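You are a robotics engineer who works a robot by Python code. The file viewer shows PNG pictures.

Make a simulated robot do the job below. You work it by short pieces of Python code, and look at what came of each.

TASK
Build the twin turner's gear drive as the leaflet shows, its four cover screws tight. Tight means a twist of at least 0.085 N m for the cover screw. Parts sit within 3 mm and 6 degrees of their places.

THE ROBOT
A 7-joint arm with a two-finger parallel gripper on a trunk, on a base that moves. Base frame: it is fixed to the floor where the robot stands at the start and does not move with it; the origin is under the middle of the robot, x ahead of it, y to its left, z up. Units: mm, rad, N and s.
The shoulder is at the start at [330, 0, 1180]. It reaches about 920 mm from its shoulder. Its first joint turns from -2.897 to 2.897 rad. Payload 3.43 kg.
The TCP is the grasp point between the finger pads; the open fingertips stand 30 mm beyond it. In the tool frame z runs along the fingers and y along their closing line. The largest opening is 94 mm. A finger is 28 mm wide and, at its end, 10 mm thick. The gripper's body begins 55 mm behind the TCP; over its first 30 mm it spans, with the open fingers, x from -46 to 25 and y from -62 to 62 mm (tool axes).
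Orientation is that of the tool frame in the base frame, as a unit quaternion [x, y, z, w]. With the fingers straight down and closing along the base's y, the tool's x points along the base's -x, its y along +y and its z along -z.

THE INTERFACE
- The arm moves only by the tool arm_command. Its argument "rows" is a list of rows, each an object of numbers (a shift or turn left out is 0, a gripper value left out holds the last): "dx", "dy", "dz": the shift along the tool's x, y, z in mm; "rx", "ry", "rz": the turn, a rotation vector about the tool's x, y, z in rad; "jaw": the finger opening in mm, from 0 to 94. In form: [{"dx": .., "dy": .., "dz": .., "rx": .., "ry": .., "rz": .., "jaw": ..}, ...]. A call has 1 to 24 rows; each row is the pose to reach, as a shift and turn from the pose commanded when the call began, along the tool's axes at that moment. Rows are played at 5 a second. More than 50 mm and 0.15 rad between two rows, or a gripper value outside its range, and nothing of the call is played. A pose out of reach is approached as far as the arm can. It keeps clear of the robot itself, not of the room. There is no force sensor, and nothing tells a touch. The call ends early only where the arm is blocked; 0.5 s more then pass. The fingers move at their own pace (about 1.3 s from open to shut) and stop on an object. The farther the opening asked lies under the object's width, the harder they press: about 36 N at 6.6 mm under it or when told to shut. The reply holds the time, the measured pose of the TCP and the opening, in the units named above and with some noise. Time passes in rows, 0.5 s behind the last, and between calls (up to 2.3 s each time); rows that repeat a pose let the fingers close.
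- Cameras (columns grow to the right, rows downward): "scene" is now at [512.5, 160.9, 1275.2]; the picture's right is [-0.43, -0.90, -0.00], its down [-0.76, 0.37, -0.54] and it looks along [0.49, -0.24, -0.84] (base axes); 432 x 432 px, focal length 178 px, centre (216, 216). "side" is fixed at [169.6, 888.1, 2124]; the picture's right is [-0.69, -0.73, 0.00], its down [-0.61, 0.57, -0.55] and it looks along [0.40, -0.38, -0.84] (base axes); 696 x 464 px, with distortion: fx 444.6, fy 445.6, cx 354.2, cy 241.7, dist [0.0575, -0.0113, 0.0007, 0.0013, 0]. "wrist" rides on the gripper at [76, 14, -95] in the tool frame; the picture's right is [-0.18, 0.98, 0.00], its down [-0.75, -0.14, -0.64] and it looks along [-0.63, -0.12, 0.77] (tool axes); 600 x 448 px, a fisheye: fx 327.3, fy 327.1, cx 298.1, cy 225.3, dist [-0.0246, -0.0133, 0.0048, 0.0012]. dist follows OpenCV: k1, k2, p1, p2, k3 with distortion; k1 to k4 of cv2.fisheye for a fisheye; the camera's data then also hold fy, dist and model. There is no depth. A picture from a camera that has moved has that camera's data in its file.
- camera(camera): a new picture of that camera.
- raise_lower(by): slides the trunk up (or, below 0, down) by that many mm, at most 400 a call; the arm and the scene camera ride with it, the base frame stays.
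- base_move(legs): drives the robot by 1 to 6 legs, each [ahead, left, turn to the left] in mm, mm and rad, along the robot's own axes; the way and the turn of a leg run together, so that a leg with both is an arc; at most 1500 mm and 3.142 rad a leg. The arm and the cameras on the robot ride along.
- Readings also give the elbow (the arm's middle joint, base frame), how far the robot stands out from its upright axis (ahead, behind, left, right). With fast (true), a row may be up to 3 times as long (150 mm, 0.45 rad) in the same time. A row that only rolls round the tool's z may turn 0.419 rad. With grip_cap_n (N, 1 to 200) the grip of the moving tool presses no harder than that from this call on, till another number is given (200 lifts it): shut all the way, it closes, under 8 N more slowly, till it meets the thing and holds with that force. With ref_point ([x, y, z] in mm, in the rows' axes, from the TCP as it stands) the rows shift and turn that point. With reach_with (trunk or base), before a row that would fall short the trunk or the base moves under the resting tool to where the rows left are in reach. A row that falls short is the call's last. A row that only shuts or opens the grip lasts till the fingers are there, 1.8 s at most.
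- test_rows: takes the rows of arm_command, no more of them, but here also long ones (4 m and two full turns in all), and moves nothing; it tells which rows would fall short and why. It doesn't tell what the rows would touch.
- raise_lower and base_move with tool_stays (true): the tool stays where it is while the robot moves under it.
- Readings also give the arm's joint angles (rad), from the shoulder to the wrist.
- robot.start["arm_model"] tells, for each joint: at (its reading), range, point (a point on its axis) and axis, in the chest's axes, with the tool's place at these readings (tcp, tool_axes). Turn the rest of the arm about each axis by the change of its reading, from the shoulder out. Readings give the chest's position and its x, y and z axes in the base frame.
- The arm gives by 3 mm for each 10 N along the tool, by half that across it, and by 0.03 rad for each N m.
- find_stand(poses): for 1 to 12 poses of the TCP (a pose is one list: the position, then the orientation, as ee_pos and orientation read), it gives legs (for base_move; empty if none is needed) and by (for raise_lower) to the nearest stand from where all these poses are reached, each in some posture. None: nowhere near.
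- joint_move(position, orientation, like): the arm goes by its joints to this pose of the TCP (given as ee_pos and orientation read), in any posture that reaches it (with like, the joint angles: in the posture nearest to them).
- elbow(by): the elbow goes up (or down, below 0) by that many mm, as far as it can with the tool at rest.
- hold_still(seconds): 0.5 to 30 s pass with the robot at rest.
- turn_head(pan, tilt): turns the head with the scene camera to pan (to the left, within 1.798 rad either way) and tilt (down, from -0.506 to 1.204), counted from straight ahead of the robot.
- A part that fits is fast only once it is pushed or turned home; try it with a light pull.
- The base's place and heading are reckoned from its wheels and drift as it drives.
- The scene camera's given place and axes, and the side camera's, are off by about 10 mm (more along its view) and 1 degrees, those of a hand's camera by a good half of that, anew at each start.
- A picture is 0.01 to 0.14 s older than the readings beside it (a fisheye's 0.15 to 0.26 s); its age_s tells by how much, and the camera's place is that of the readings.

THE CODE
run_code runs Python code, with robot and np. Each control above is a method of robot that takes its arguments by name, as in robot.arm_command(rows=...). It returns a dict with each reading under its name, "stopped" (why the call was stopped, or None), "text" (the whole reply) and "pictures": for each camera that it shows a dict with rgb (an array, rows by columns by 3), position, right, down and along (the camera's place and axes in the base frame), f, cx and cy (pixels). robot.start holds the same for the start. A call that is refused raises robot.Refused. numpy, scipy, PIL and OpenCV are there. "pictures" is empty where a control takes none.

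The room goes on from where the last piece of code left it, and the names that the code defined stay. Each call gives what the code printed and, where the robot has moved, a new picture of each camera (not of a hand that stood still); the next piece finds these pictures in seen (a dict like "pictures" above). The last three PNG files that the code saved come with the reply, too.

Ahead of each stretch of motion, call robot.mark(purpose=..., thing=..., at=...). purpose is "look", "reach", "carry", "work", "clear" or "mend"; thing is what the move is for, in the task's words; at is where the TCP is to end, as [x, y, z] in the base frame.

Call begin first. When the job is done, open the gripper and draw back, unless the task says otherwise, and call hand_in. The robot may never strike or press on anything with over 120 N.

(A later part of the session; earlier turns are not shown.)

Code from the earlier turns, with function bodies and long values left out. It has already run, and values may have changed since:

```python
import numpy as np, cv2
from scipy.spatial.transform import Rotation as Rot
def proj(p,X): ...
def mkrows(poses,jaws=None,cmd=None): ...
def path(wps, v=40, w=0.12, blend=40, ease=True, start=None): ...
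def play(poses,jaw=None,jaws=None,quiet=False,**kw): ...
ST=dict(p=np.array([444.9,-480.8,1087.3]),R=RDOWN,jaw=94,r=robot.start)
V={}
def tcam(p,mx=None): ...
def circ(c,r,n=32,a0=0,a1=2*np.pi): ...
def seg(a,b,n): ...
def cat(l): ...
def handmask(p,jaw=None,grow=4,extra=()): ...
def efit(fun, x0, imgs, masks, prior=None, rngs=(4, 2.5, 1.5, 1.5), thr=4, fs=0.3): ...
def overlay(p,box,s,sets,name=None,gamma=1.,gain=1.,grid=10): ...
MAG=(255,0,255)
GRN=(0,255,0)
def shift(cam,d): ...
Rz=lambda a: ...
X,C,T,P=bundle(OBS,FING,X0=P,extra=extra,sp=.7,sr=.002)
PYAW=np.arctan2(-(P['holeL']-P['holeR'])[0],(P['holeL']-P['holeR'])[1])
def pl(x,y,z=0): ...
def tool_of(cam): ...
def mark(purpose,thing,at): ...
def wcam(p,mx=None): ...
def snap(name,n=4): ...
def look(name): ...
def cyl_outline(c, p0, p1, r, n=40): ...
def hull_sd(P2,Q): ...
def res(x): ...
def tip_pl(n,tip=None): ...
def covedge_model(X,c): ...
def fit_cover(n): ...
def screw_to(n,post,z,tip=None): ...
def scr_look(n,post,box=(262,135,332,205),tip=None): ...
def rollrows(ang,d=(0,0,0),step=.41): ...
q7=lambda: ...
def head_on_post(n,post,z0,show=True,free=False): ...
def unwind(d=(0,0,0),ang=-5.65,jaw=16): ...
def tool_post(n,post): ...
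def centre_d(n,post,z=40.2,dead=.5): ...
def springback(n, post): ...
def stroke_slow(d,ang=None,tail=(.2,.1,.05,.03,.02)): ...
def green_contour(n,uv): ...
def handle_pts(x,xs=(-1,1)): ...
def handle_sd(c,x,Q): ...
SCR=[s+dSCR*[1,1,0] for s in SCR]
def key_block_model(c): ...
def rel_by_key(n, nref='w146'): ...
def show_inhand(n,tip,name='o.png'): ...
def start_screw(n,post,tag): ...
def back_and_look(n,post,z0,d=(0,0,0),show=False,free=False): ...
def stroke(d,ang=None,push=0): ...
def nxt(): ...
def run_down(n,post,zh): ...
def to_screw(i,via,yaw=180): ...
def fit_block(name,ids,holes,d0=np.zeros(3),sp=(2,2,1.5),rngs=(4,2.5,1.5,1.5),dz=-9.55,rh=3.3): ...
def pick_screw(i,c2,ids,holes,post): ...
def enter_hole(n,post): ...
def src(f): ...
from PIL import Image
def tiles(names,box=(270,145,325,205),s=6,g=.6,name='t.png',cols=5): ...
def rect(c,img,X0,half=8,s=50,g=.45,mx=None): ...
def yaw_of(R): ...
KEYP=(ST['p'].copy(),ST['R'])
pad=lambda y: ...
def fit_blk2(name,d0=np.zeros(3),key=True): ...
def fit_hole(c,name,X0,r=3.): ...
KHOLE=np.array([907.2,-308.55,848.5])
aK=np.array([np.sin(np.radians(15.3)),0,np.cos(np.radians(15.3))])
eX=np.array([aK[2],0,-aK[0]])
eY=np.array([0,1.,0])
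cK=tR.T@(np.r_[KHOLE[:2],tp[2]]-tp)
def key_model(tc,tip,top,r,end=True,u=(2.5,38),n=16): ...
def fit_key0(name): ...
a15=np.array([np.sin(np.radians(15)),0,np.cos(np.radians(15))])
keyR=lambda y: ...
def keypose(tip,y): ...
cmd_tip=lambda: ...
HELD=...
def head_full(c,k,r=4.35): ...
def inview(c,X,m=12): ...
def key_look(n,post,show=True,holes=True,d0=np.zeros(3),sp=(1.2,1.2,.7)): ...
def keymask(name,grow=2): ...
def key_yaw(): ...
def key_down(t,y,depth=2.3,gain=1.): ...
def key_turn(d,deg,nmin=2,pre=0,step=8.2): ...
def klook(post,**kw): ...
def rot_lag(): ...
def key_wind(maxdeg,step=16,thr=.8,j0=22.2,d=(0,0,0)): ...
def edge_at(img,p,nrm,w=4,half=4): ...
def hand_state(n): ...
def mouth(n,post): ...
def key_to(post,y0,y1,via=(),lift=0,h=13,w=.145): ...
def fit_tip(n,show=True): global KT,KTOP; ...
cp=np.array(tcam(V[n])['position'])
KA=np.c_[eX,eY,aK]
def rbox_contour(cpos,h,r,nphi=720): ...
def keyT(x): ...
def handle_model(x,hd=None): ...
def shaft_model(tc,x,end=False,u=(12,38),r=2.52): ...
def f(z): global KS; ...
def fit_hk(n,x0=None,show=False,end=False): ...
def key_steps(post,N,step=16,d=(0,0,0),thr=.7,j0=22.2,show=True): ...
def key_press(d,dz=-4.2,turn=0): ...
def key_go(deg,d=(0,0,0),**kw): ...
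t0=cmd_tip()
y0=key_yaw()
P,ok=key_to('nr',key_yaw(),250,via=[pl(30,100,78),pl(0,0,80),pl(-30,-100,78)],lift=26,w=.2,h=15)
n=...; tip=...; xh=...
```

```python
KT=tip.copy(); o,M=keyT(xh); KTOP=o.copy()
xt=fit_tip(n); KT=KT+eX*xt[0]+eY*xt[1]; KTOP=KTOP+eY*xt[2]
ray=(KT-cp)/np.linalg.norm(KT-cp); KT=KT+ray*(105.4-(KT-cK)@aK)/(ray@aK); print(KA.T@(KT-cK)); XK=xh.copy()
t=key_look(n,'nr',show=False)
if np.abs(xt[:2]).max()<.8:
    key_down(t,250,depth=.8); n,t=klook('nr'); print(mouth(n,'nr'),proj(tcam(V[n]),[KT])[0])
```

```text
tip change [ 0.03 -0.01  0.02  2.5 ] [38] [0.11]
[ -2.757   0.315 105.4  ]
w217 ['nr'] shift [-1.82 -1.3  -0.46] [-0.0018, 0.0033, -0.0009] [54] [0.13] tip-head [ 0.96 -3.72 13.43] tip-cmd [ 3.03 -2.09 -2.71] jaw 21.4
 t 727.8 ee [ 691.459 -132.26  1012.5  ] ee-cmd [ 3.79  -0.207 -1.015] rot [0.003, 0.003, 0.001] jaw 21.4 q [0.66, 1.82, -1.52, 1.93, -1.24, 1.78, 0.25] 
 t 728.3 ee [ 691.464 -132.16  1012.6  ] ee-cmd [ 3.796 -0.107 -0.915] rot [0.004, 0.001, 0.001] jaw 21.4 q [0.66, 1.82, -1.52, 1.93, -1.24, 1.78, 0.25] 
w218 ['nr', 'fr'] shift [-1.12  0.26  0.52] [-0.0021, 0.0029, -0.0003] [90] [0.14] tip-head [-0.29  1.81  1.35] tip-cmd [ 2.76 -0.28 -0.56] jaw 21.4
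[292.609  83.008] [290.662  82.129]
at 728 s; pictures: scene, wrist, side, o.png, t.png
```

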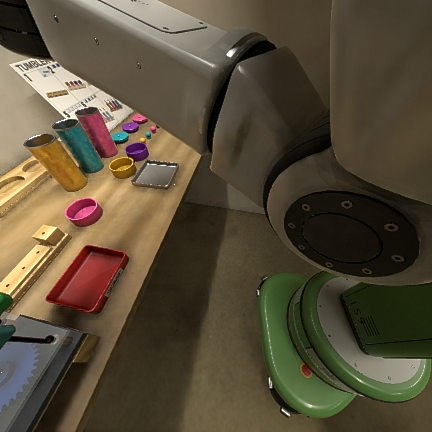

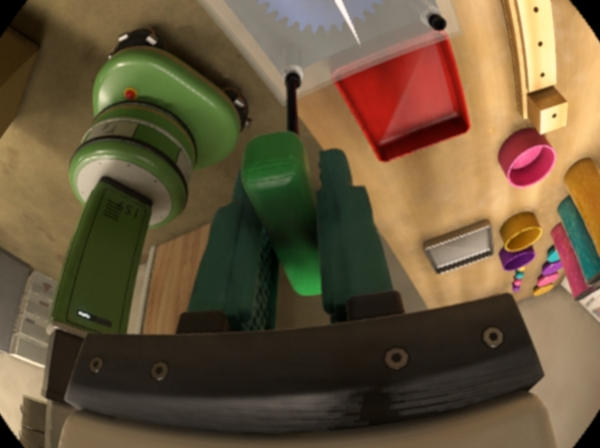

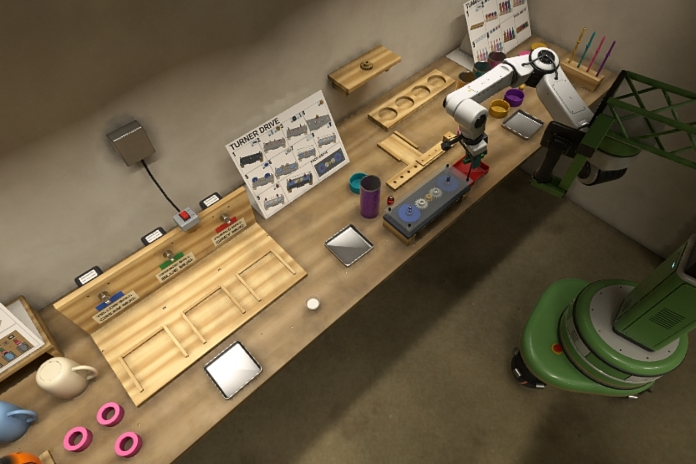

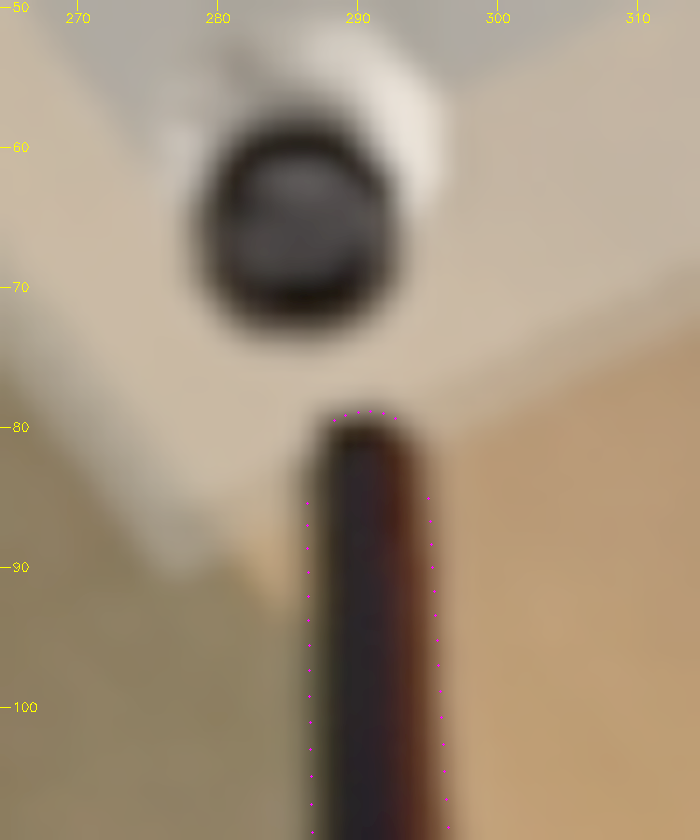

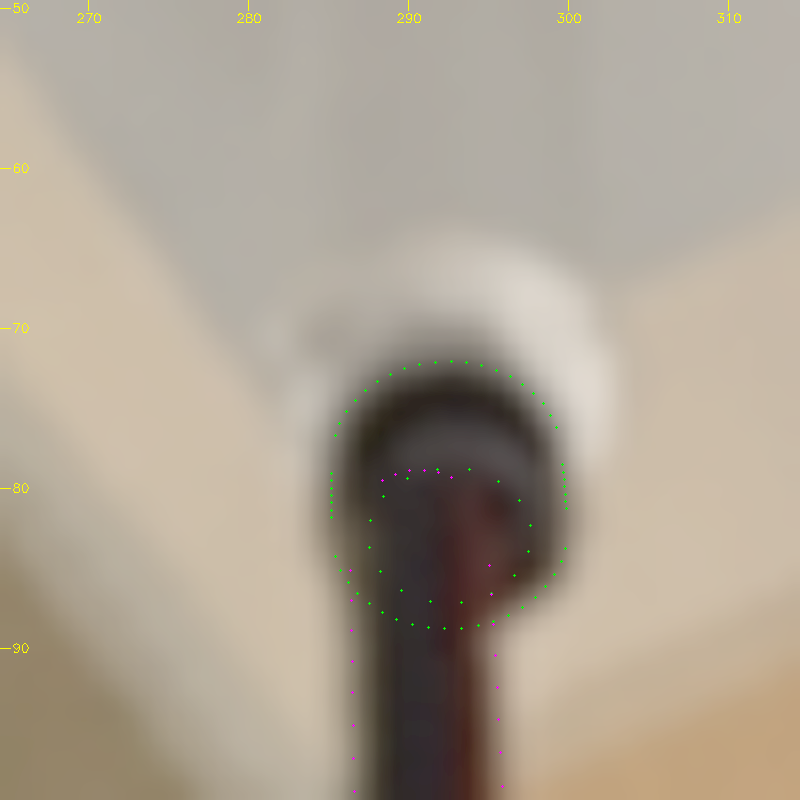

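```python
mark('work','cover screw',ST['p']+[0,-1,-5])
key_press((.45,-1.4),dz=-5.0,turn=6); n,t=klook('nr'); print(mouth(n,'nr')); fit_hk(n)
```

```text
t 729.9 ee [ 691.32  -132.953 1008.9  ] ee-cmd [2.938 0.63  0.385] rot [-0.004, 0.004, 0.003] jaw 21.4 q [0.66, 1.82, -1.54, 1.92, -1.22, 1.77, 0.34] 
w219 ['nr'] shift [-1.71 -1.36 -0.18] [-0.0026, 0.0027, -0.0007] [42] [0.12] tip-head [-0.61 -1.19 -2.5 ] tip-cmd [ 1.97 -1.87  0.59] jaw 21.4
[290.368  82.341]
w219 slide [-1.79 -0.92  0.83] rot deg [-0.54 -1.21 -0.35] tip [ -4.01   0.08 105.96] [85, 28] [0.17, 0.07] sd [0.16 0.15] [0.15 0.06]
at 730 s; pictures: scene, wrist, side, t.png
```

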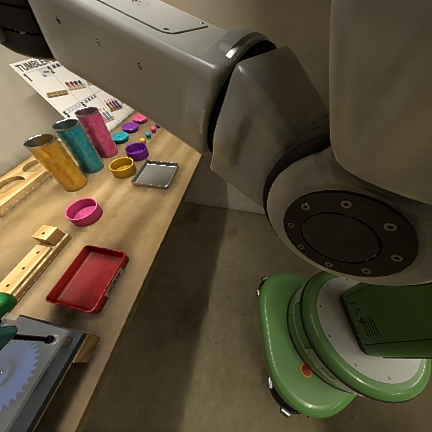

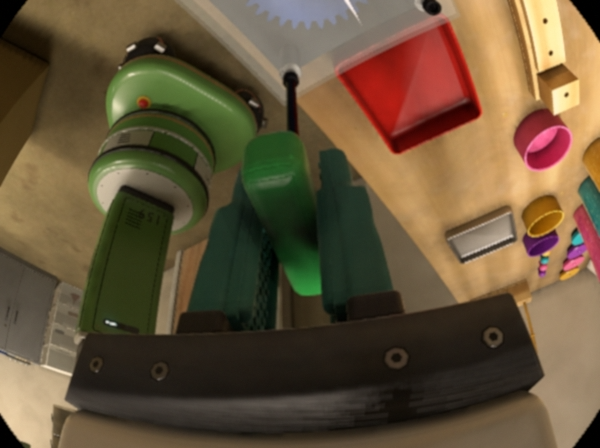

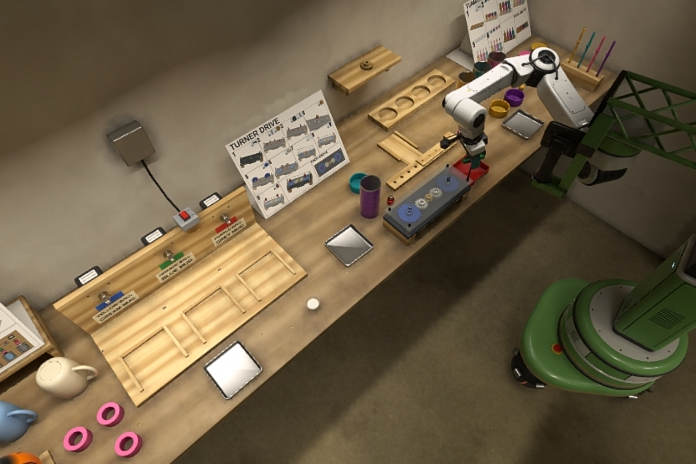

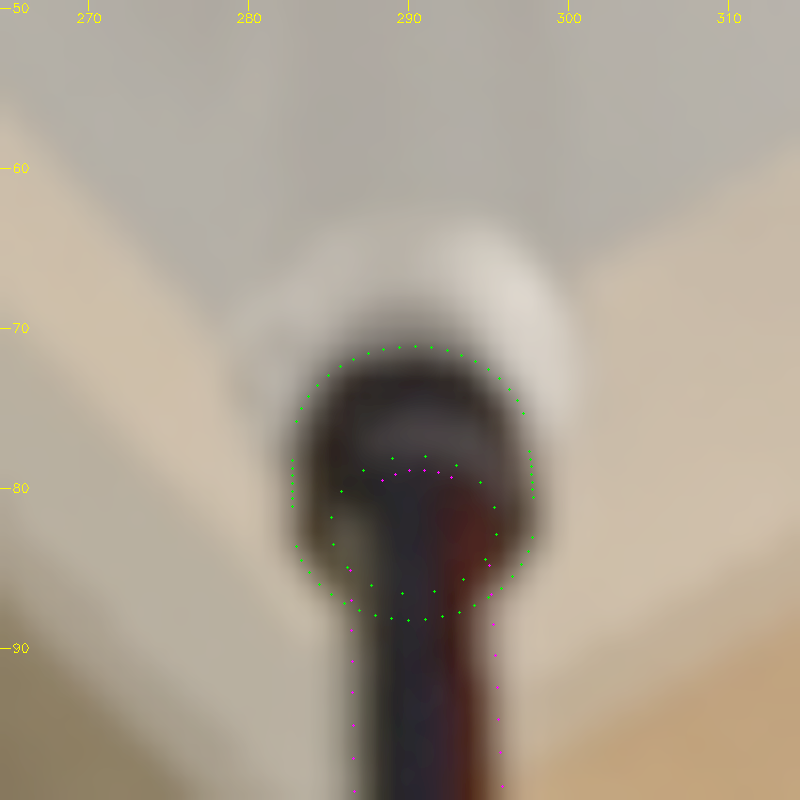

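```python
key_turn((.3,.6,-1.),32); n,t=klook('nr'); print(mouth(n,'nr')); fit_hk(n)
```

```text
t 731.7 ee [ 692.557 -134.124 1007.9  ] ee-cmd [ 2.661 -0.033  0.385] rot [0.001, 0.006, 0.003] jaw 21.4 q [0.72, 1.83, -1.58, 1.9, -1.12, 1.66, 0.8] 
w220 ['nr'] shift [-1.84 -0.19 -0.37] [-0.0001, 0.0025, -0.0006] [39] [0.22] tip-head [-1.02 -0.16 -4.45] tip-cmd [ 1.27 -1.43 -0.36] jaw 21.4
[291.21   84.435]
w220 slide [ 0.31 -0.4  -0.52] rot deg [-0.77 -0.45 -0.05] tip [ -0.52   1.01 104.63] [81, 28] [0.18, 0.14] sd [0.13 0.12] [0.13 0.06]
at 732 s; pictures: scene, wrist, side, t.png
```

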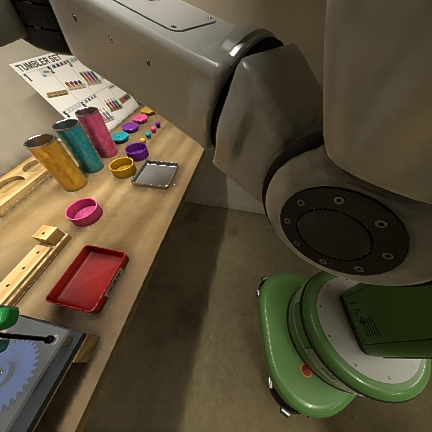

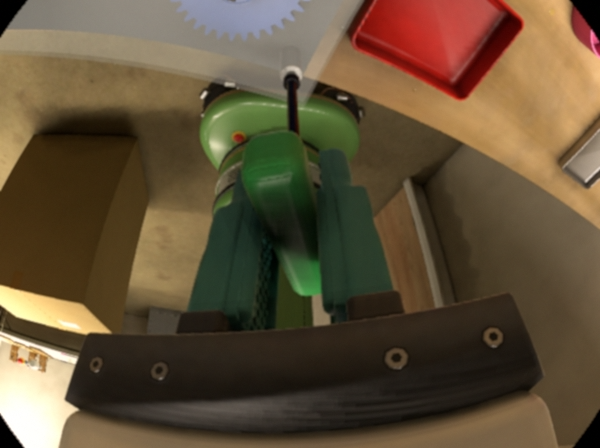

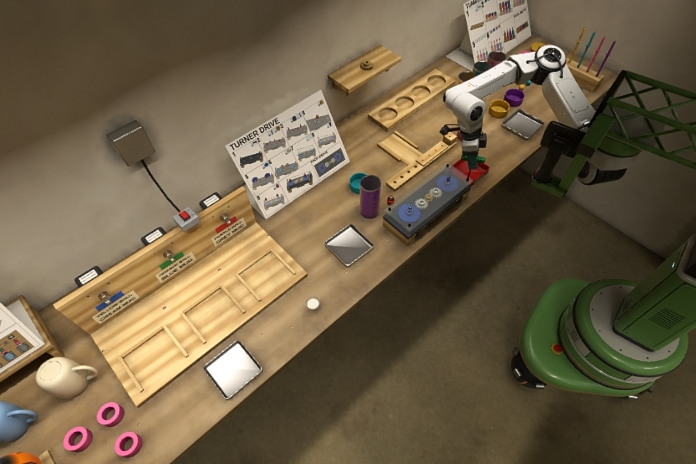

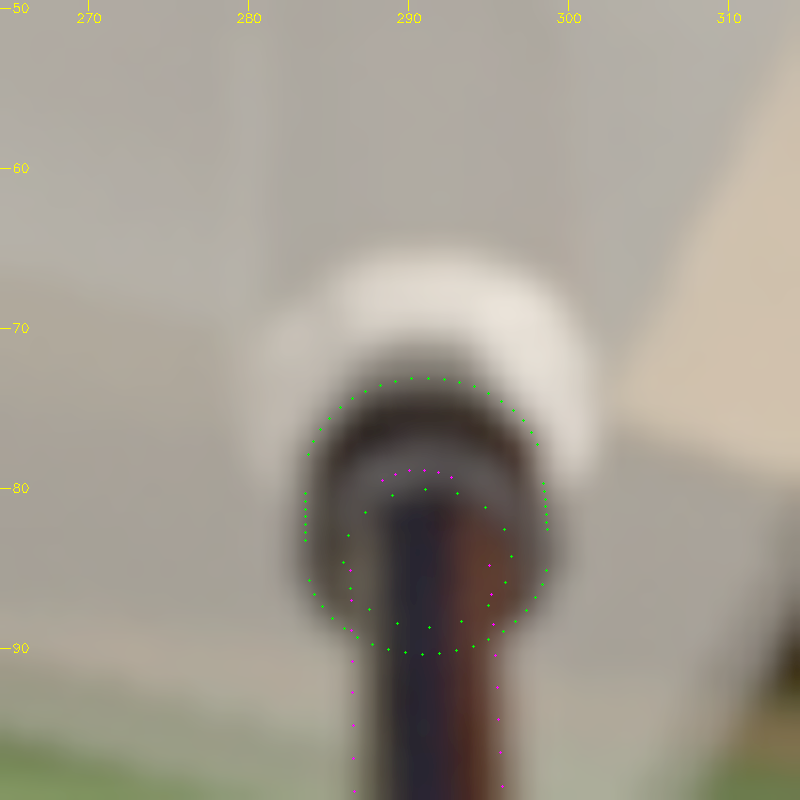

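```python
n,tw=key_go(50,d=(.4,0,0),grip_cap_n=10); t=key_look(n,'nr'); print(mouth(n,'nr'))
```

```text
t 733.8 ee [ 693.71  -136.792 1007.8  ] ee-cmd [ 3.13  -0.206  0.285] rot [0.001, 0.007, 0.005] jaw 22.1 q [0.86, 1.89, -1.62, 1.95, -1.01, 1.41, 1.52] 
    yaw 162 w221 slide [-0.6  -0.49 -0.42] rot deg [-0.91 -1.05 -0.98] tip [ -2.51   1.2  104.71] [87, 28] [0.16, 0.15] sd [0.13 0.12] [0.13 0.06]
w221 ['nr'] shift [-0.82  0.94 -0.57] [0.0005, 0.0003, -0.0005] [39] [0.23] tip-head [ 0.18  0.73 -4.77] tip-cmd [ 2.08 -0.55 -0.68] jaw 22.1
[292.116  85.879]
at 734 s; pictures: scene, wrist, side, t.png
```

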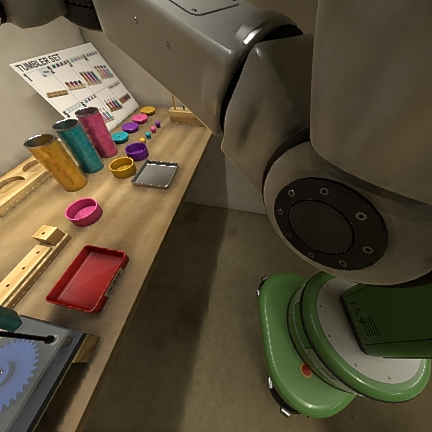

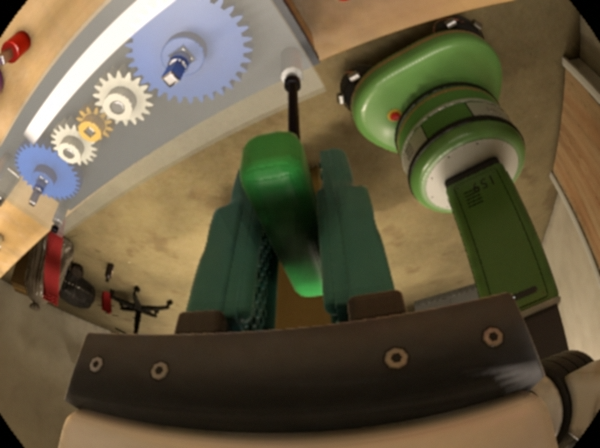

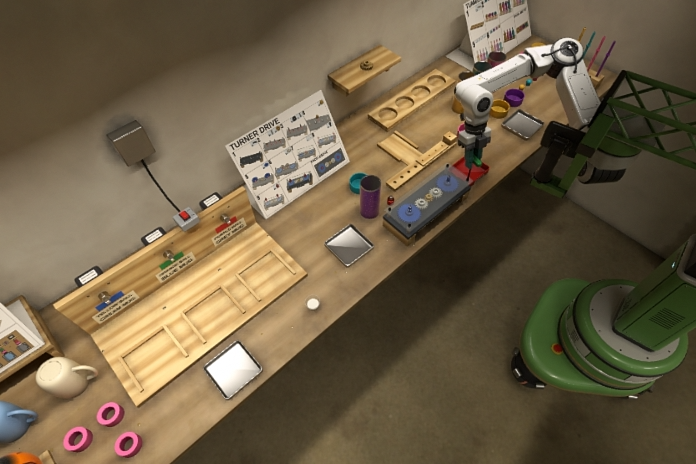

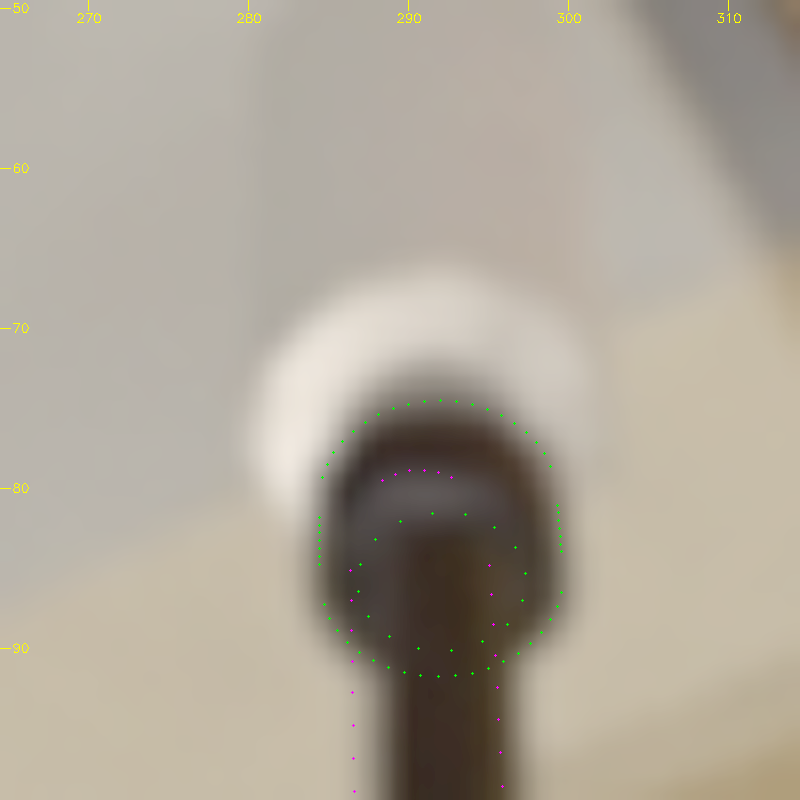

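```python
n,tw=key_go(30,d=(0,-.4,0))
```

```text
t 735.0 ee [ 693.316 -136.67  1006.4  ] ee-cmd [ 3.589  1.595 -1.115] rot [-0.002, 0.001, 0.014] jaw 22.6 q [0.95, 1.9, -1.6, 2.03, -1.05, 1.27, 2.02] 
    yaw 132 w222 slide [-0.87 -0.56 -0.01] rot deg [-0.89 -0.85 -2.21] tip [ -2.39   1.11 105.12] [93, 28] [0.14, 0.19] sd [0.1 0.1] [0.11 0.06]
at 735 s; pictures: scene, wrist, side
```

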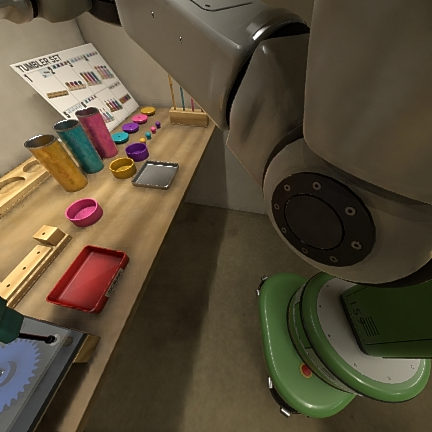

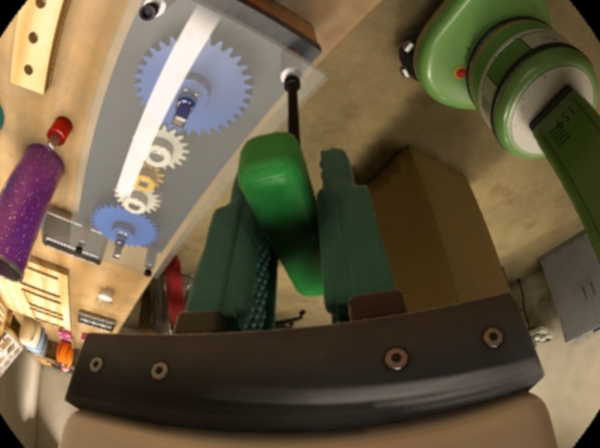

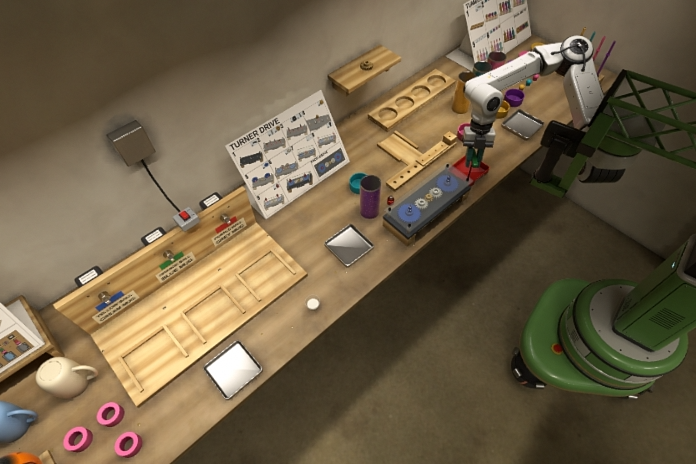

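```python
t0=cmd_tip(); y0=key_yaw(); play([keypose(t0+[0,0,.5],y0+4.5)],jaw=0,grip_cap_n=200)
tip0=cmd_tip(); y0=key_yaw()
axK=KA@Rot.from_rotvec(np.radians([-.7,-.9,0])).apply([0,0,1]); R_old=ST['R']; Rfix=Rot.from_rotvec(np.cross(axK,a15))
KOFF=np.array([2.3,-1.2,-1.2]); tg=KHOLE+[0,0,14]-KOFF; mark('carry','hex key',KEYP[0]+[2.3,-1.2,-.5])
P=[(ST['p']+[0,0,5],R_old),(ST['p']+[0,0,12],R_old)]
W=[keypose(tip0+[0,0,26],y0),keypose([790,-215,935],y0+20),keypose(tg+[-12,10,45],176),keypose(tg+[0,0,16],180),keypose(tg,180)]
P+=path(W,v=42,w=.145,blend=16,start=P[-1]); print(len(P),np.round([p+R.apply(KT) for p,R in P],0).tolist()); txt=robot.test_rows(rows=mkrows(P[:24]))['text']; print(txt)
if 'every row' in txt:
    play(P,jaw=0); n=nxt(); look(n); snap(n,10); xh,tip=fit_hk(n,end=True,show=True); print(n)
```

```text
t 735.6 ee [ 694.98  -139.166 1006.5  ] ee-cmd [ 5.085 -1.062 -1.515] rot [0.002, 0.005, -0.0] jaw 21.6 q [0.94, 1.88, -1.6, 2.02, -1.04, 1.3, 1.96] 
13 [[688.0, -136.0, 908.0], [688.0, -136.0, 915.0], [696.0, -143.0, 929.0], [726.0, -165.0, 931.0], [755.0, -188.0, 933.0], [785.0, -211.0, 934.0], [814.0, -234.0, 929.0], [842.0, -257.0, 922.0], [871.0, -280.0, 914.0], [896.0, -300.0, 899.0], [905.0, -307.0, 876.0], [905.0, -307.0, 865.0], [905.0, -307.0, 864.0]]
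every row is in reach
 t 738.4 ee [ 909.383 -306.854  964.1  ] ee-cmd [ 3.176  0.86  -5.033] rot [0.005, 0.007, -0.001] jaw 21.6 q [0.86, 1.72, -1.7, 1.15, -1.25, 1.74, 0.48] 
 t 738.9 ee [ 909.388 -306.754  964.5  ] ee-cmd [ 3.181  0.96  -4.633] rot [0.005, 0.007, -0.001] jaw 21.6 q [0.86, 1.72, -1.7, 1.15, -1.25, 1.74, 0.48] 
w223 slide [-1.59 -0.62  0.35] rot deg [-0.35 -1.76 -0.13] tip [ -4.82   0.03 105.45] [86, 34] [0.32, 0.1] sd [0.09 0.1 ] [0.04 0.06]
w223
at 739 s; pictures: scene, wrist, side, o.png
```

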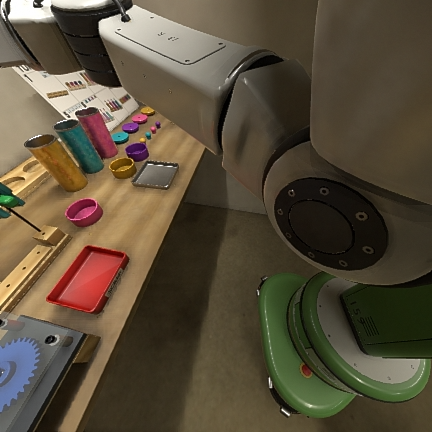

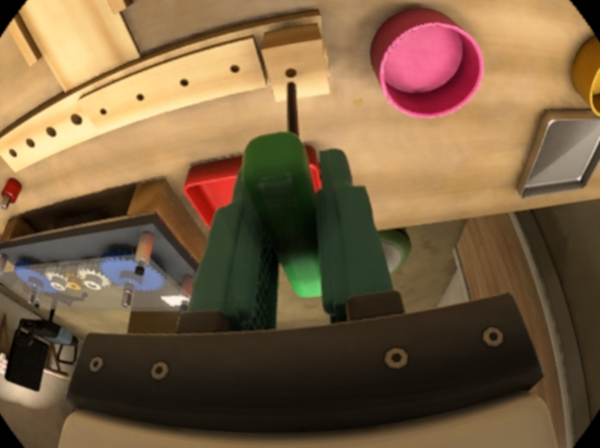

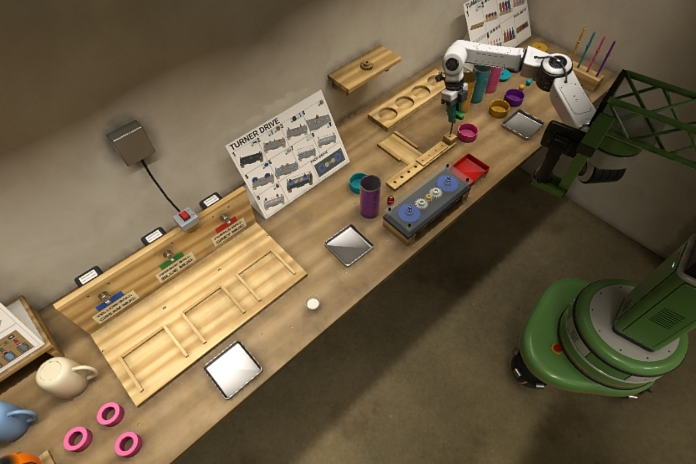

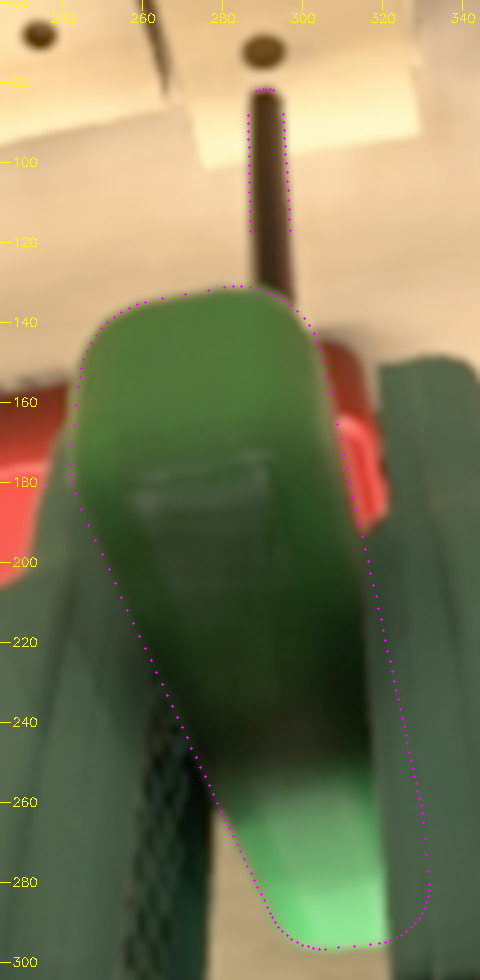

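```python
KT=tip.copy(); KTOP=keyT(xh)[0]; XK=xh.copy(); ray=(KT-cp)/np.linalg.norm(KT-cp); KT=KT+ray*(105.1-(KT-cK)@aK)/(ray@aK)
def hole_look(n):
    c=wcam(V[n]); sg=np.r_[1.2,1.2,.7,.004,.004,.004]; m=handmask(V[n],grow=1,extra=HELD[:2])|keymask(n,1)
    f=lambda x:[(shift(c,x),*cat([circ(SCR[i]+[0,0,-9.55],3.0,24) for i in range(4)]+[circ(KHOLE,3.2,48)]))]
    x,info=efit(f,np.array([-1,.5,.5,0,0,0]),[V[n]['f32']],[m],prior=lambda x:x/sg,rngs=(4,2.5,1.5,1.5)); c2=C[n]=shift(c,x); tp,tR=tool_of(c2); t=tp+tR@KT-KHOLE
    print('shift',x,info['n'],info['med'],'tip-hole',t,'tip-cmd',tp+tR@KT-cmd_tip(),'axis',tR@(KT-KTOP)/np.linalg.norm(KT-KTOP)); tc=tcam(V[n])
    overlay(c2,(265,60,315,110),16,[(proj(c2,circ(KHOLE,3.2,32)[0]),GRN),(proj(tc,key_model(tc,KT,KTOP,2.5)[0]),MAG)],name='t.png',grid=10,gamma=.7); return t
t=hole_look(n)
```

```text
shift [-0.301  0.003  0.414  0.001  0.007 -0.002] [144] [0.14] tip-hole [-1.933  0.351 12.42 ] tip-cmd [ 2.231 -1.099 -3.054] axis [-0.027  0.012 -1.   ]
at 739 s; pictures: t.png
```

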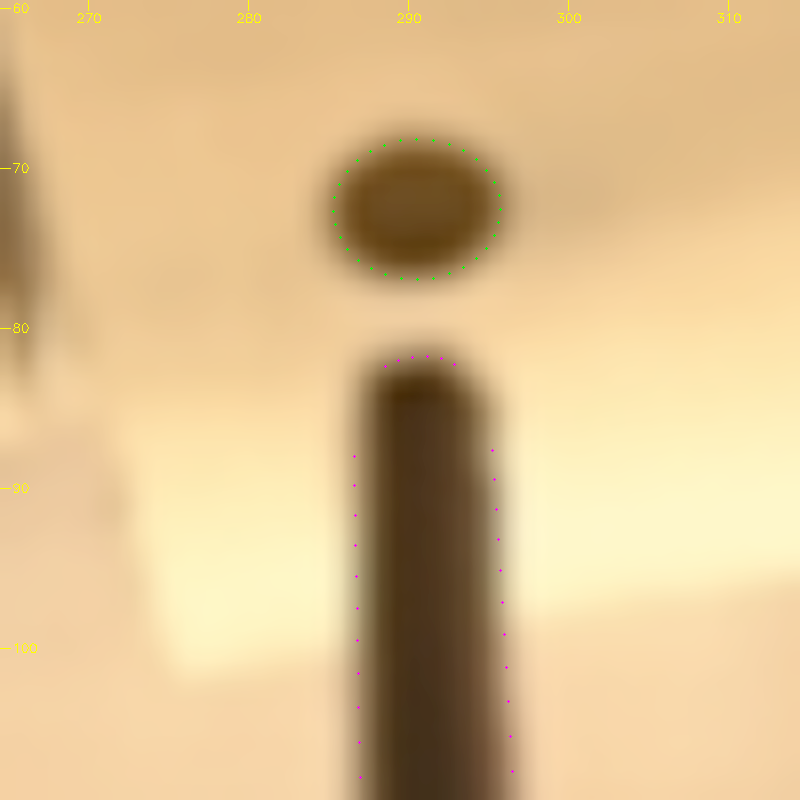

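```python
Rk=Rot.from_rotvec(np.array([-.012,-.027,0])*.7)*ST['R']; t0=cmd_tip(); d=-t-[0,0,4.5]
play([(t0+[d[0],d[1],d[2]*s]-Rk.apply(KT),Rk) for s in(.25,.55,.8,1)],jaw=0); n=nxt(); look(n); snap(n,8); t=hole_look(n)
```

```text
t 740.0 ee [ 909.499 -306.56   950.4  ] ee-cmd [ 3.347  0.621 -1.856] rot [0.0, 0.006, -0.004] jaw 21.6 q [0.87, 1.7, -1.71, 1.18, -1.28, 1.7, 0.49] 
 t 740.5 ee [ 909.505 -306.46   950.7  ] ee-cmd [ 3.353  0.721 -1.556] rot [0.0, 0.006, -0.004] jaw 21.6 q [0.87, 1.7, -1.71, 1.18, -1.28, 1.7, 0.49] 
shift [-0.746  0.518 -0.005 -0.001  0.004 -0.002] [102] [0.18] tip-hole [-0.039  0.235 -3.172] tip-cmd [ 2.191 -0.864 -1.727] axis [-0.002 -0.006 -1.   ]
at 741 s; pictures: scene, wrist, side, t.png
```

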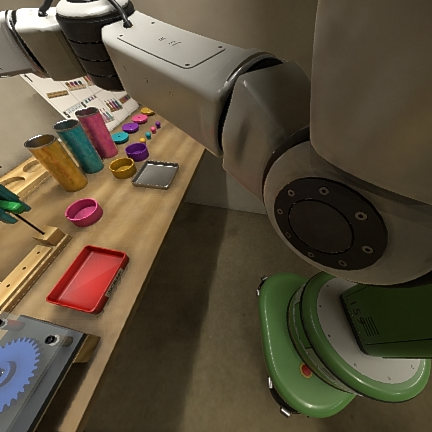

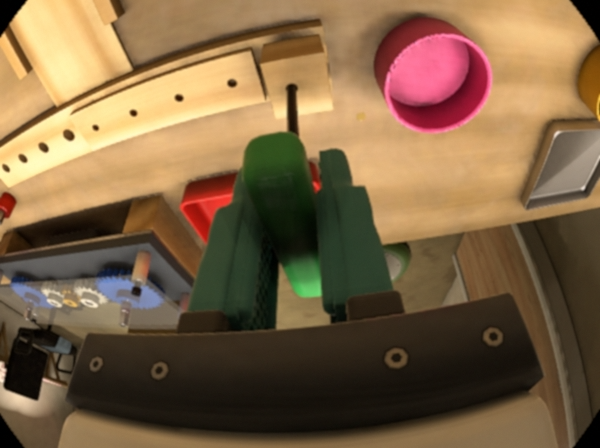

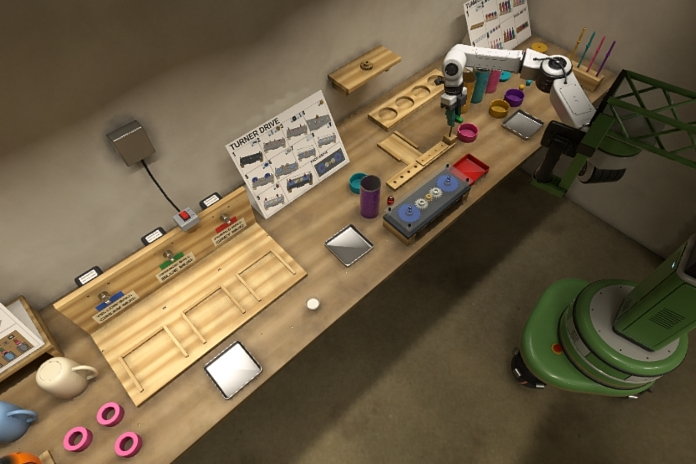

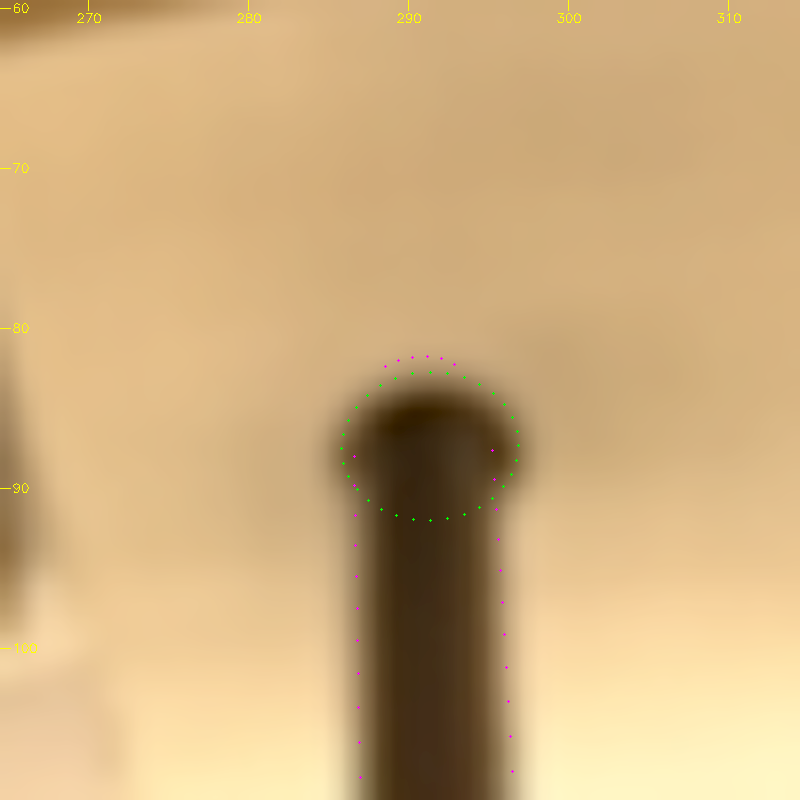

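```python
p0=ST['p'].copy(); R0=ST['R']
play([(p0+[0,0,-39.8*s],R0) for s in(.12,.35,.62,.84,.96,1)],jaw=0); n=nxt(); look(n); print(n)
```

```text
t 742.0 ee [ 909.35  -307.453  910.2  ] ee-cmd [ 3.197 -0.272 -2.256] rot [0.0, 0.006, -0.004] jaw 21.6 q [0.86, 1.65, -1.75, 1.18, -1.31, 1.65, 0.49] 
 t 742.5 ee [ 909.449 -307.459  910.3  ] ee-cmd [ 3.297 -0.277 -2.156] rot [0.0, 0.006, -0.004] jaw 21.6 q [0.86, 1.65, -1.75, 1.18, -1.31, 1.65, 0.49] 
w225
at 743 s; pictures: scene, wrist, side
```

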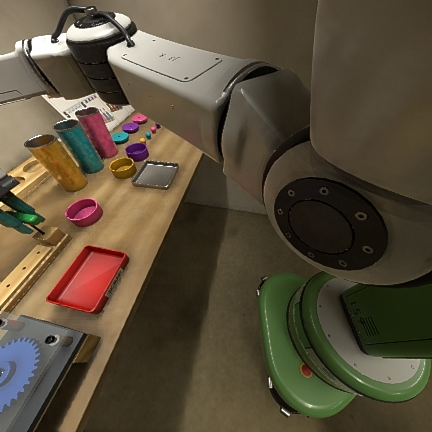

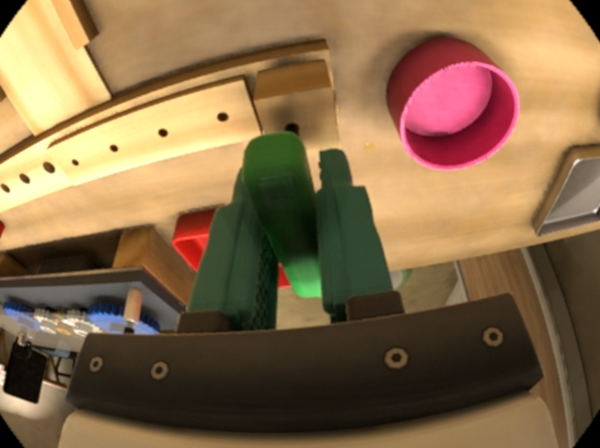

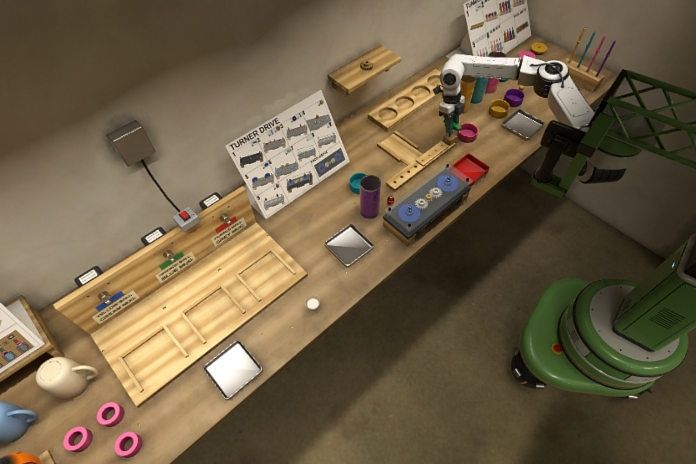

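```python
def camof(k): return C[k] if k in C else wcam(V[k])
X=np.array([859,78,820.]); L=[]
for k in V:
    if not k.startswith('w'): continue
    try:
        c=camof(k); uv=proj(c,[X])[0]; d=X-c['position']; D=np.linalg.norm(d); cs=d@np.array(c['along'])/D
        if cs>.45 and 20<uv[0]<580 and 20<uv[1]<330 and not handmask(V[k])[int(uv[1]),int(uv[0])]: L.append((round(D),k,np.round(uv).tolist(),round(np.degrees(np.arctan2(-d[1],-d[0]))),round(np.degrees(np.arccos(-d[2]/D))),k in C))
    except Exception as e: pass
L.sort(); print(*L[:45],sep='\n')
```

```text
(140, 'w4', [458.0, 29.0], -104, 27, True)
(141, 'w5', [456.0, 28.0], -104, 27, True)
(143, 'w4b', [459.0, 29.0], -104, 27, False)
(161, 'w13', [533.0, 40.0], -100, 39, True)
(205, 'w3', [408.0, 37.0], -117, 19, True)
(223, 'w164b', [157.0, 29.0], 174, 24, True)
(226, 'w59', [534.0, 26.0], -97, 39, False)
(238, 'w169', [139.0, 118.0], 165, 33, True)
(238, 'w51', [22.0, 261.0], 87, 65, False)
(239, 'w166', [141.0, 116.0], 165, 33, True)
(239, 'w167', [139.0, 116.0], 166, 33, True)
(240, 'w168', [139.0, 118.0], 165, 33, True)
(242, 'w165', [141.0, 116.0], 165, 33, True)
(244, 'w164a', [143.0, 118.0], 165, 33, True)
(246, 'w163', [144.0, 115.0], 165, 32, True)
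(252, 'w27', [282.0, 285.0], 165, 51, True)
(253, 'w162', [148.0, 112.0], 165, 31, True)
(260, 'w26', [281.0, 274.0], 165, 49, True)
(264, 'w25', [287.0, 275.0], 166, 49, True)
(265, 'w75', [407.0, 248.0], -165, 47, True)
(265, 'w83', [286.0, 265.0], 165, 47, True)
(269, 'w15', [451.0, 250.0], -155, 51, True)
(277, 'w95', [452.0, 238.0], -156, 49, True)
(279, 'w74', [401.0, 231.0], -165, 44, True)
(281, 'w14', [444.0, 233.0], -155, 47, True)
(282, 'w58', [445.0, 230.0], -155, 47, True)
(283, 'w57', [444.0, 229.0], -155, 47, True)
(286, 'w154', [68.0, 148.0], 174, 45, True)
(286, 'w155', [67.0, 149.0], 174, 46, True)
(286, 'w156', [69.0, 147.0], 174, 46, True)
(287, 'w153', [67.0, 146.0], 174, 46, True)
(287, 'w157', [69.0, 149.0], 174, 45, True)
(287, 'w56', [444.0, 228.0], -155, 47, True)
(287, 'w73', [401.0, 231.0], -165, 44, True)
(288, 'w151a', [69.0, 147.0], 174, 45, True)
(288, 'w152', [68.0, 147.0], 174, 46, True)
(288, 'w213', [421.0, 26.0], 86, 28, True)
(290, 'w150', [71.0, 145.0], 174, 45, True)
(290, 'w94', [446.0, 223.0], -156, 46, True)
(292, 'w93', [443.0, 221.0], -156, 46, True)
(293, 'w212', [421.0, 32.0], 88, 29, True)
(296, 'w149', [77.0, 139.0], 174, 43, True)
(296, 'w50', [84.0, 176.0], 87, 47, False)
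(296, 'w92', [441.0, 217.0], -155, 45, True)
(298, 'w68', [516.0, 235.0], -142, 54, True)
at 743 s; pictures: none, as the robot has not moved
```

```python
def crops(names,X,half=40,s=4,g=.7,cols=4,pts=None,name='o.png',scale=True):
    T=[]
    for k in names:
        c=camof(k); uv=proj(c,[X])[0]; D=np.linalg.norm(X-c['position']); h=half*200/D if scale else half; N=2*half*s; z=N/(2*h)
        M=np.array([[z,0,N/2-z*uv[0]],[0,z,N/2-z*uv[1]]]); im=cv2.warpAffine(V[k]['f32'].astype(np.float32),M,(N,N),flags=cv2.INTER_CUBIC); im=(np.clip(im/255,0,1)**g*255).astype(np.uint8)
        if pts is not None:
            for q in proj(c,pts(c))@M[:,:2].T+M[:,2]: cv2.circle(im,(int(round(q[0])),int(round(q[1]))),1,(0,255,0),-1)
        cv2.putText(im,k,(3,15),0,.55,(0,0,255),1); T.append(im)
    while len(T)%cols: T.append(T[0]*0)
    Image.fromarray(np.vstack([np.hstack(T[i:i+cols]) for i in range(0,len(T),cols)])).save(name)
NC=['w4','w5','w13','w3','w164b','w169','w213','w27','w198','w75','w191','w182']
crops(NC,X)
```

```text
at 743 s; pictures: o.png
```

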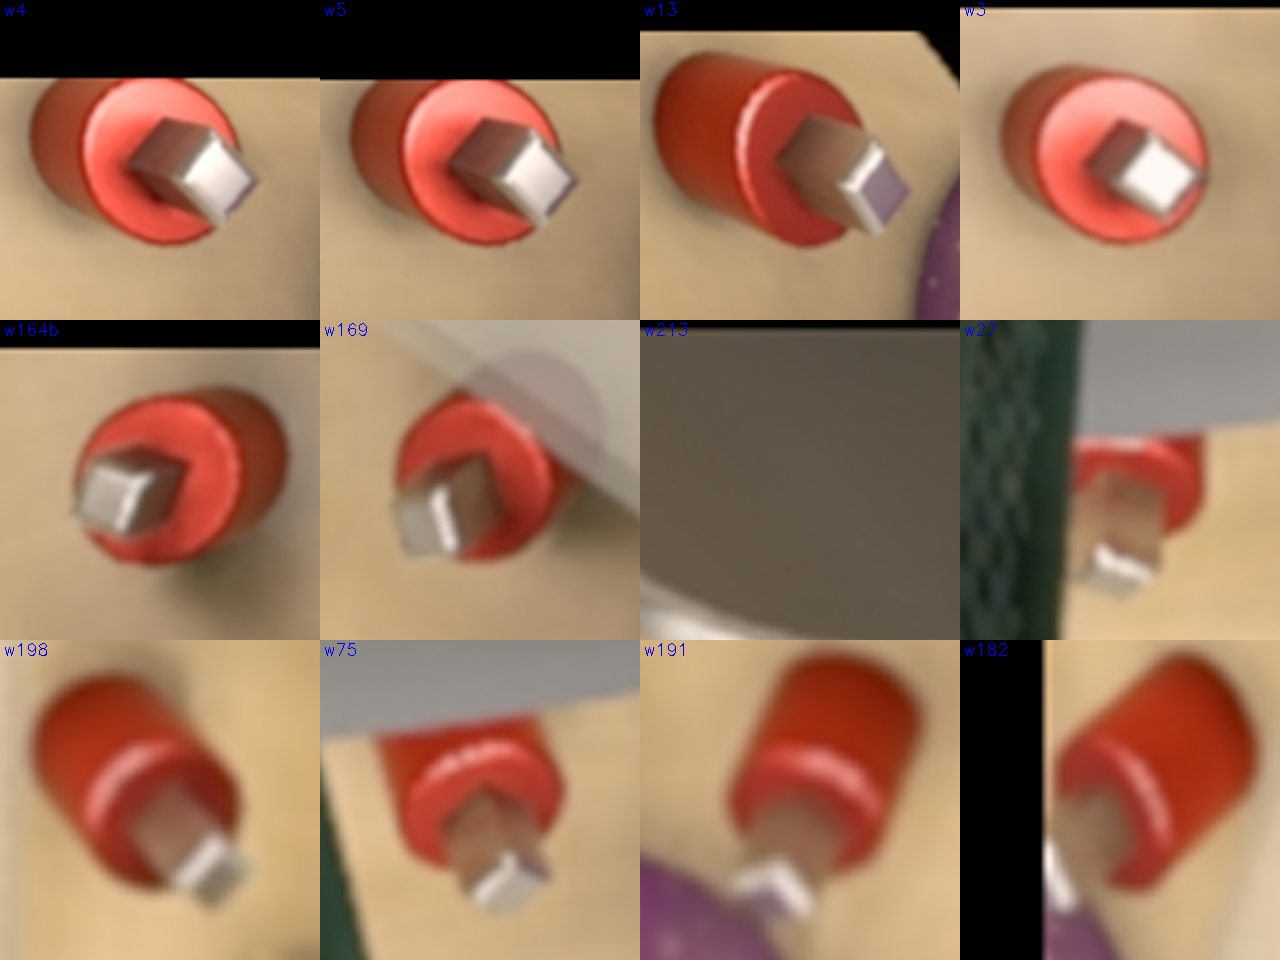

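```python
def peg_edges(c,ctr,z0,z1,s,yaw,n=6):
    P=[ctr+Rz(yaw+np.pi/2*i)@[s/2,s/2,0] for i in range(4)]; v=c['position']-ctr; out=[]
    for i in range(4): out.append(seg(P[i]+(P[(i+1)%4]-P[i])*.15+[0,0,z1],P[i]+(P[(i+1)%4]-P[i])*.85+[0,0,z1],n))
    w=np.array([-v[1],v[0],0]); o=np.argsort([(p-ctr)@w for p in P]); return P,o,out
def cpl_model(c,x,ref=None):
    # x: cx,cy,z0,r,h,s,hp,yaw
    ctr=np.array([x[0],x[1],0.]); zb=x[2]; zt=zb+x[4]; zp=zt+x[6]
    X,T=cyl_outline(c,ctr+[0,0,zb+.3],ctr+[0,0,zt-.3],x[3],n=60); out=[(X,T)]
    P,o,top=peg_edges(c,ctr,zt,zp-.35,x[5],x[7]); v=c['position']-ctr
    r=x if ref is None else ref; Pr,o,_=peg_edges(c,np.array([r[0],r[1],0.]),0,0,r[5],r[7])
    for i in range(4):
        if Rz(r[7]+np.pi/2*i)@[0,1,0]@v<0: out.append(top[i])
    for i in(o[0],o[-1]): out.append(seg(P[i]+[0,0,zt+2],P[i]+[0,0,zp-2],8))
    return cat(out)
def peg_mask(c,x):
    ctr=np.array([x[0],x[1],0.]); P=[ctr+Rz(x[7]+np.pi/2*i)@[x[5]/2+1,x[5]/2+1,z] for i in range(4) for z in(x[2]+x[4],x[2]+x[4]+x[6]+1)]
    m=np.zeros((448,600),np.uint8); cv2.fillConvexPoly(m,cv2.convexHull(np.ascontiguousarray(np.round(proj(c,np.array(P))).astype(np.int32))),1); return m>0
x0=np.array([859,78,799.6,12.2,23,9,16,0.])
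for y in (0,20,40,60,80):
    pass
o=rect(camof('w3'),V['w3']['f32'],np.array([859,78,838.]),half=15,s=14,g=.8); o2=rect(camof('w4'),V['w4']['f32'],np.array([859,78,838.]),half=15,s=14,g=.8); o3=rect(camof('w164b'),V['w164b']['f32'],np.array([859,78,838.]),half=15,s=14,g=.8)
Image.fromarray(np.hstack([o,o2,o3])).save('t.png')
```

```text
at 743 s; pictures: t.png
```

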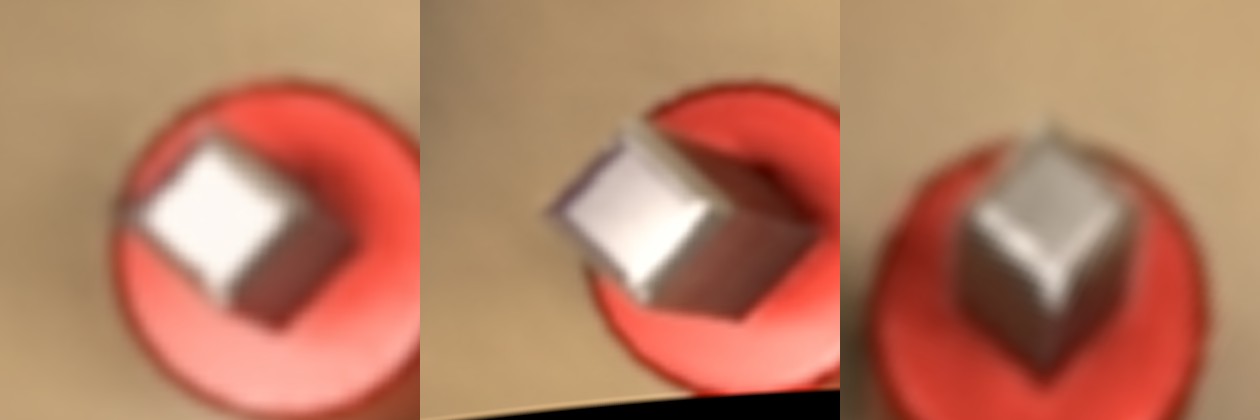

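```python
NC=['w4','w13','w3','w164b','w198','w191','w169','w199']
x0=np.array([859,78,799.6,12.2,23,9.4,15,np.radians(47.5)]); cs=[camof(k) for k in NC]
def f(z):
    out=[]
    for i,c in enumerate(cs):
        q=shift(c,np.r_[z[8+3*i:11+3*i],0,0,0]); out.append((q,*cpl_model(q,z[:8],ref=x0)))
    return out
z0=np.r_[x0,np.zeros(3*len(NC))]; sg=np.r_[3,3,1,1,3,1,3,.1,np.tile([.6,.6,.5],len(NC))]
ms=[handmask(V[k],grow=1) for k in NC]
z,info=efit(f,z0.copy(),[V[k]['f32'] for k in NC],ms,prior=lambda z:(z-z0)/sg,rngs=(4,3,2,1.5)); print(z[:8],np.degrees(z[7]),info['n'],info['med'],info['sd'][:8]); print(z[8:].reshape(-1,3))
CP1=z[:8].copy()
for i,k in enumerate(NC): V[k+'_']=V[k]; C[k+'_']=f(z)[i][0]
crops([k+'_' for k in NC],np.r_[CP1[:2],820],pts=lambda c:cpl_model(c,CP1)[0])
```

```text
[858.263  77.305 800.545  13.03   23.118   9.738  15.403   0.846] 48.49879872652668 [64, 79, 81, 77, 81, 77, 75, 79] [0.18, 0.16, 0.2, 0.21, 0.18, 0.18, 0.29, 0.17] [0.237 0.226 0.361 0.035 0.134 0.056 0.117 0.013]
[[-0.503 -0.115  0.881]
 [-0.187  0.641  0.178]
 [-0.3    0.114 -0.106]
 [ 0.042 -0.632 -0.829]
 [-0.267  0.557  0.125]
 [ 0.849 -0.406  0.21 ]
 [ 0.67  -0.29  -0.6  ]
 [-0.271  0.159 -0.095]]
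at 743 s; pictures: o.png
```

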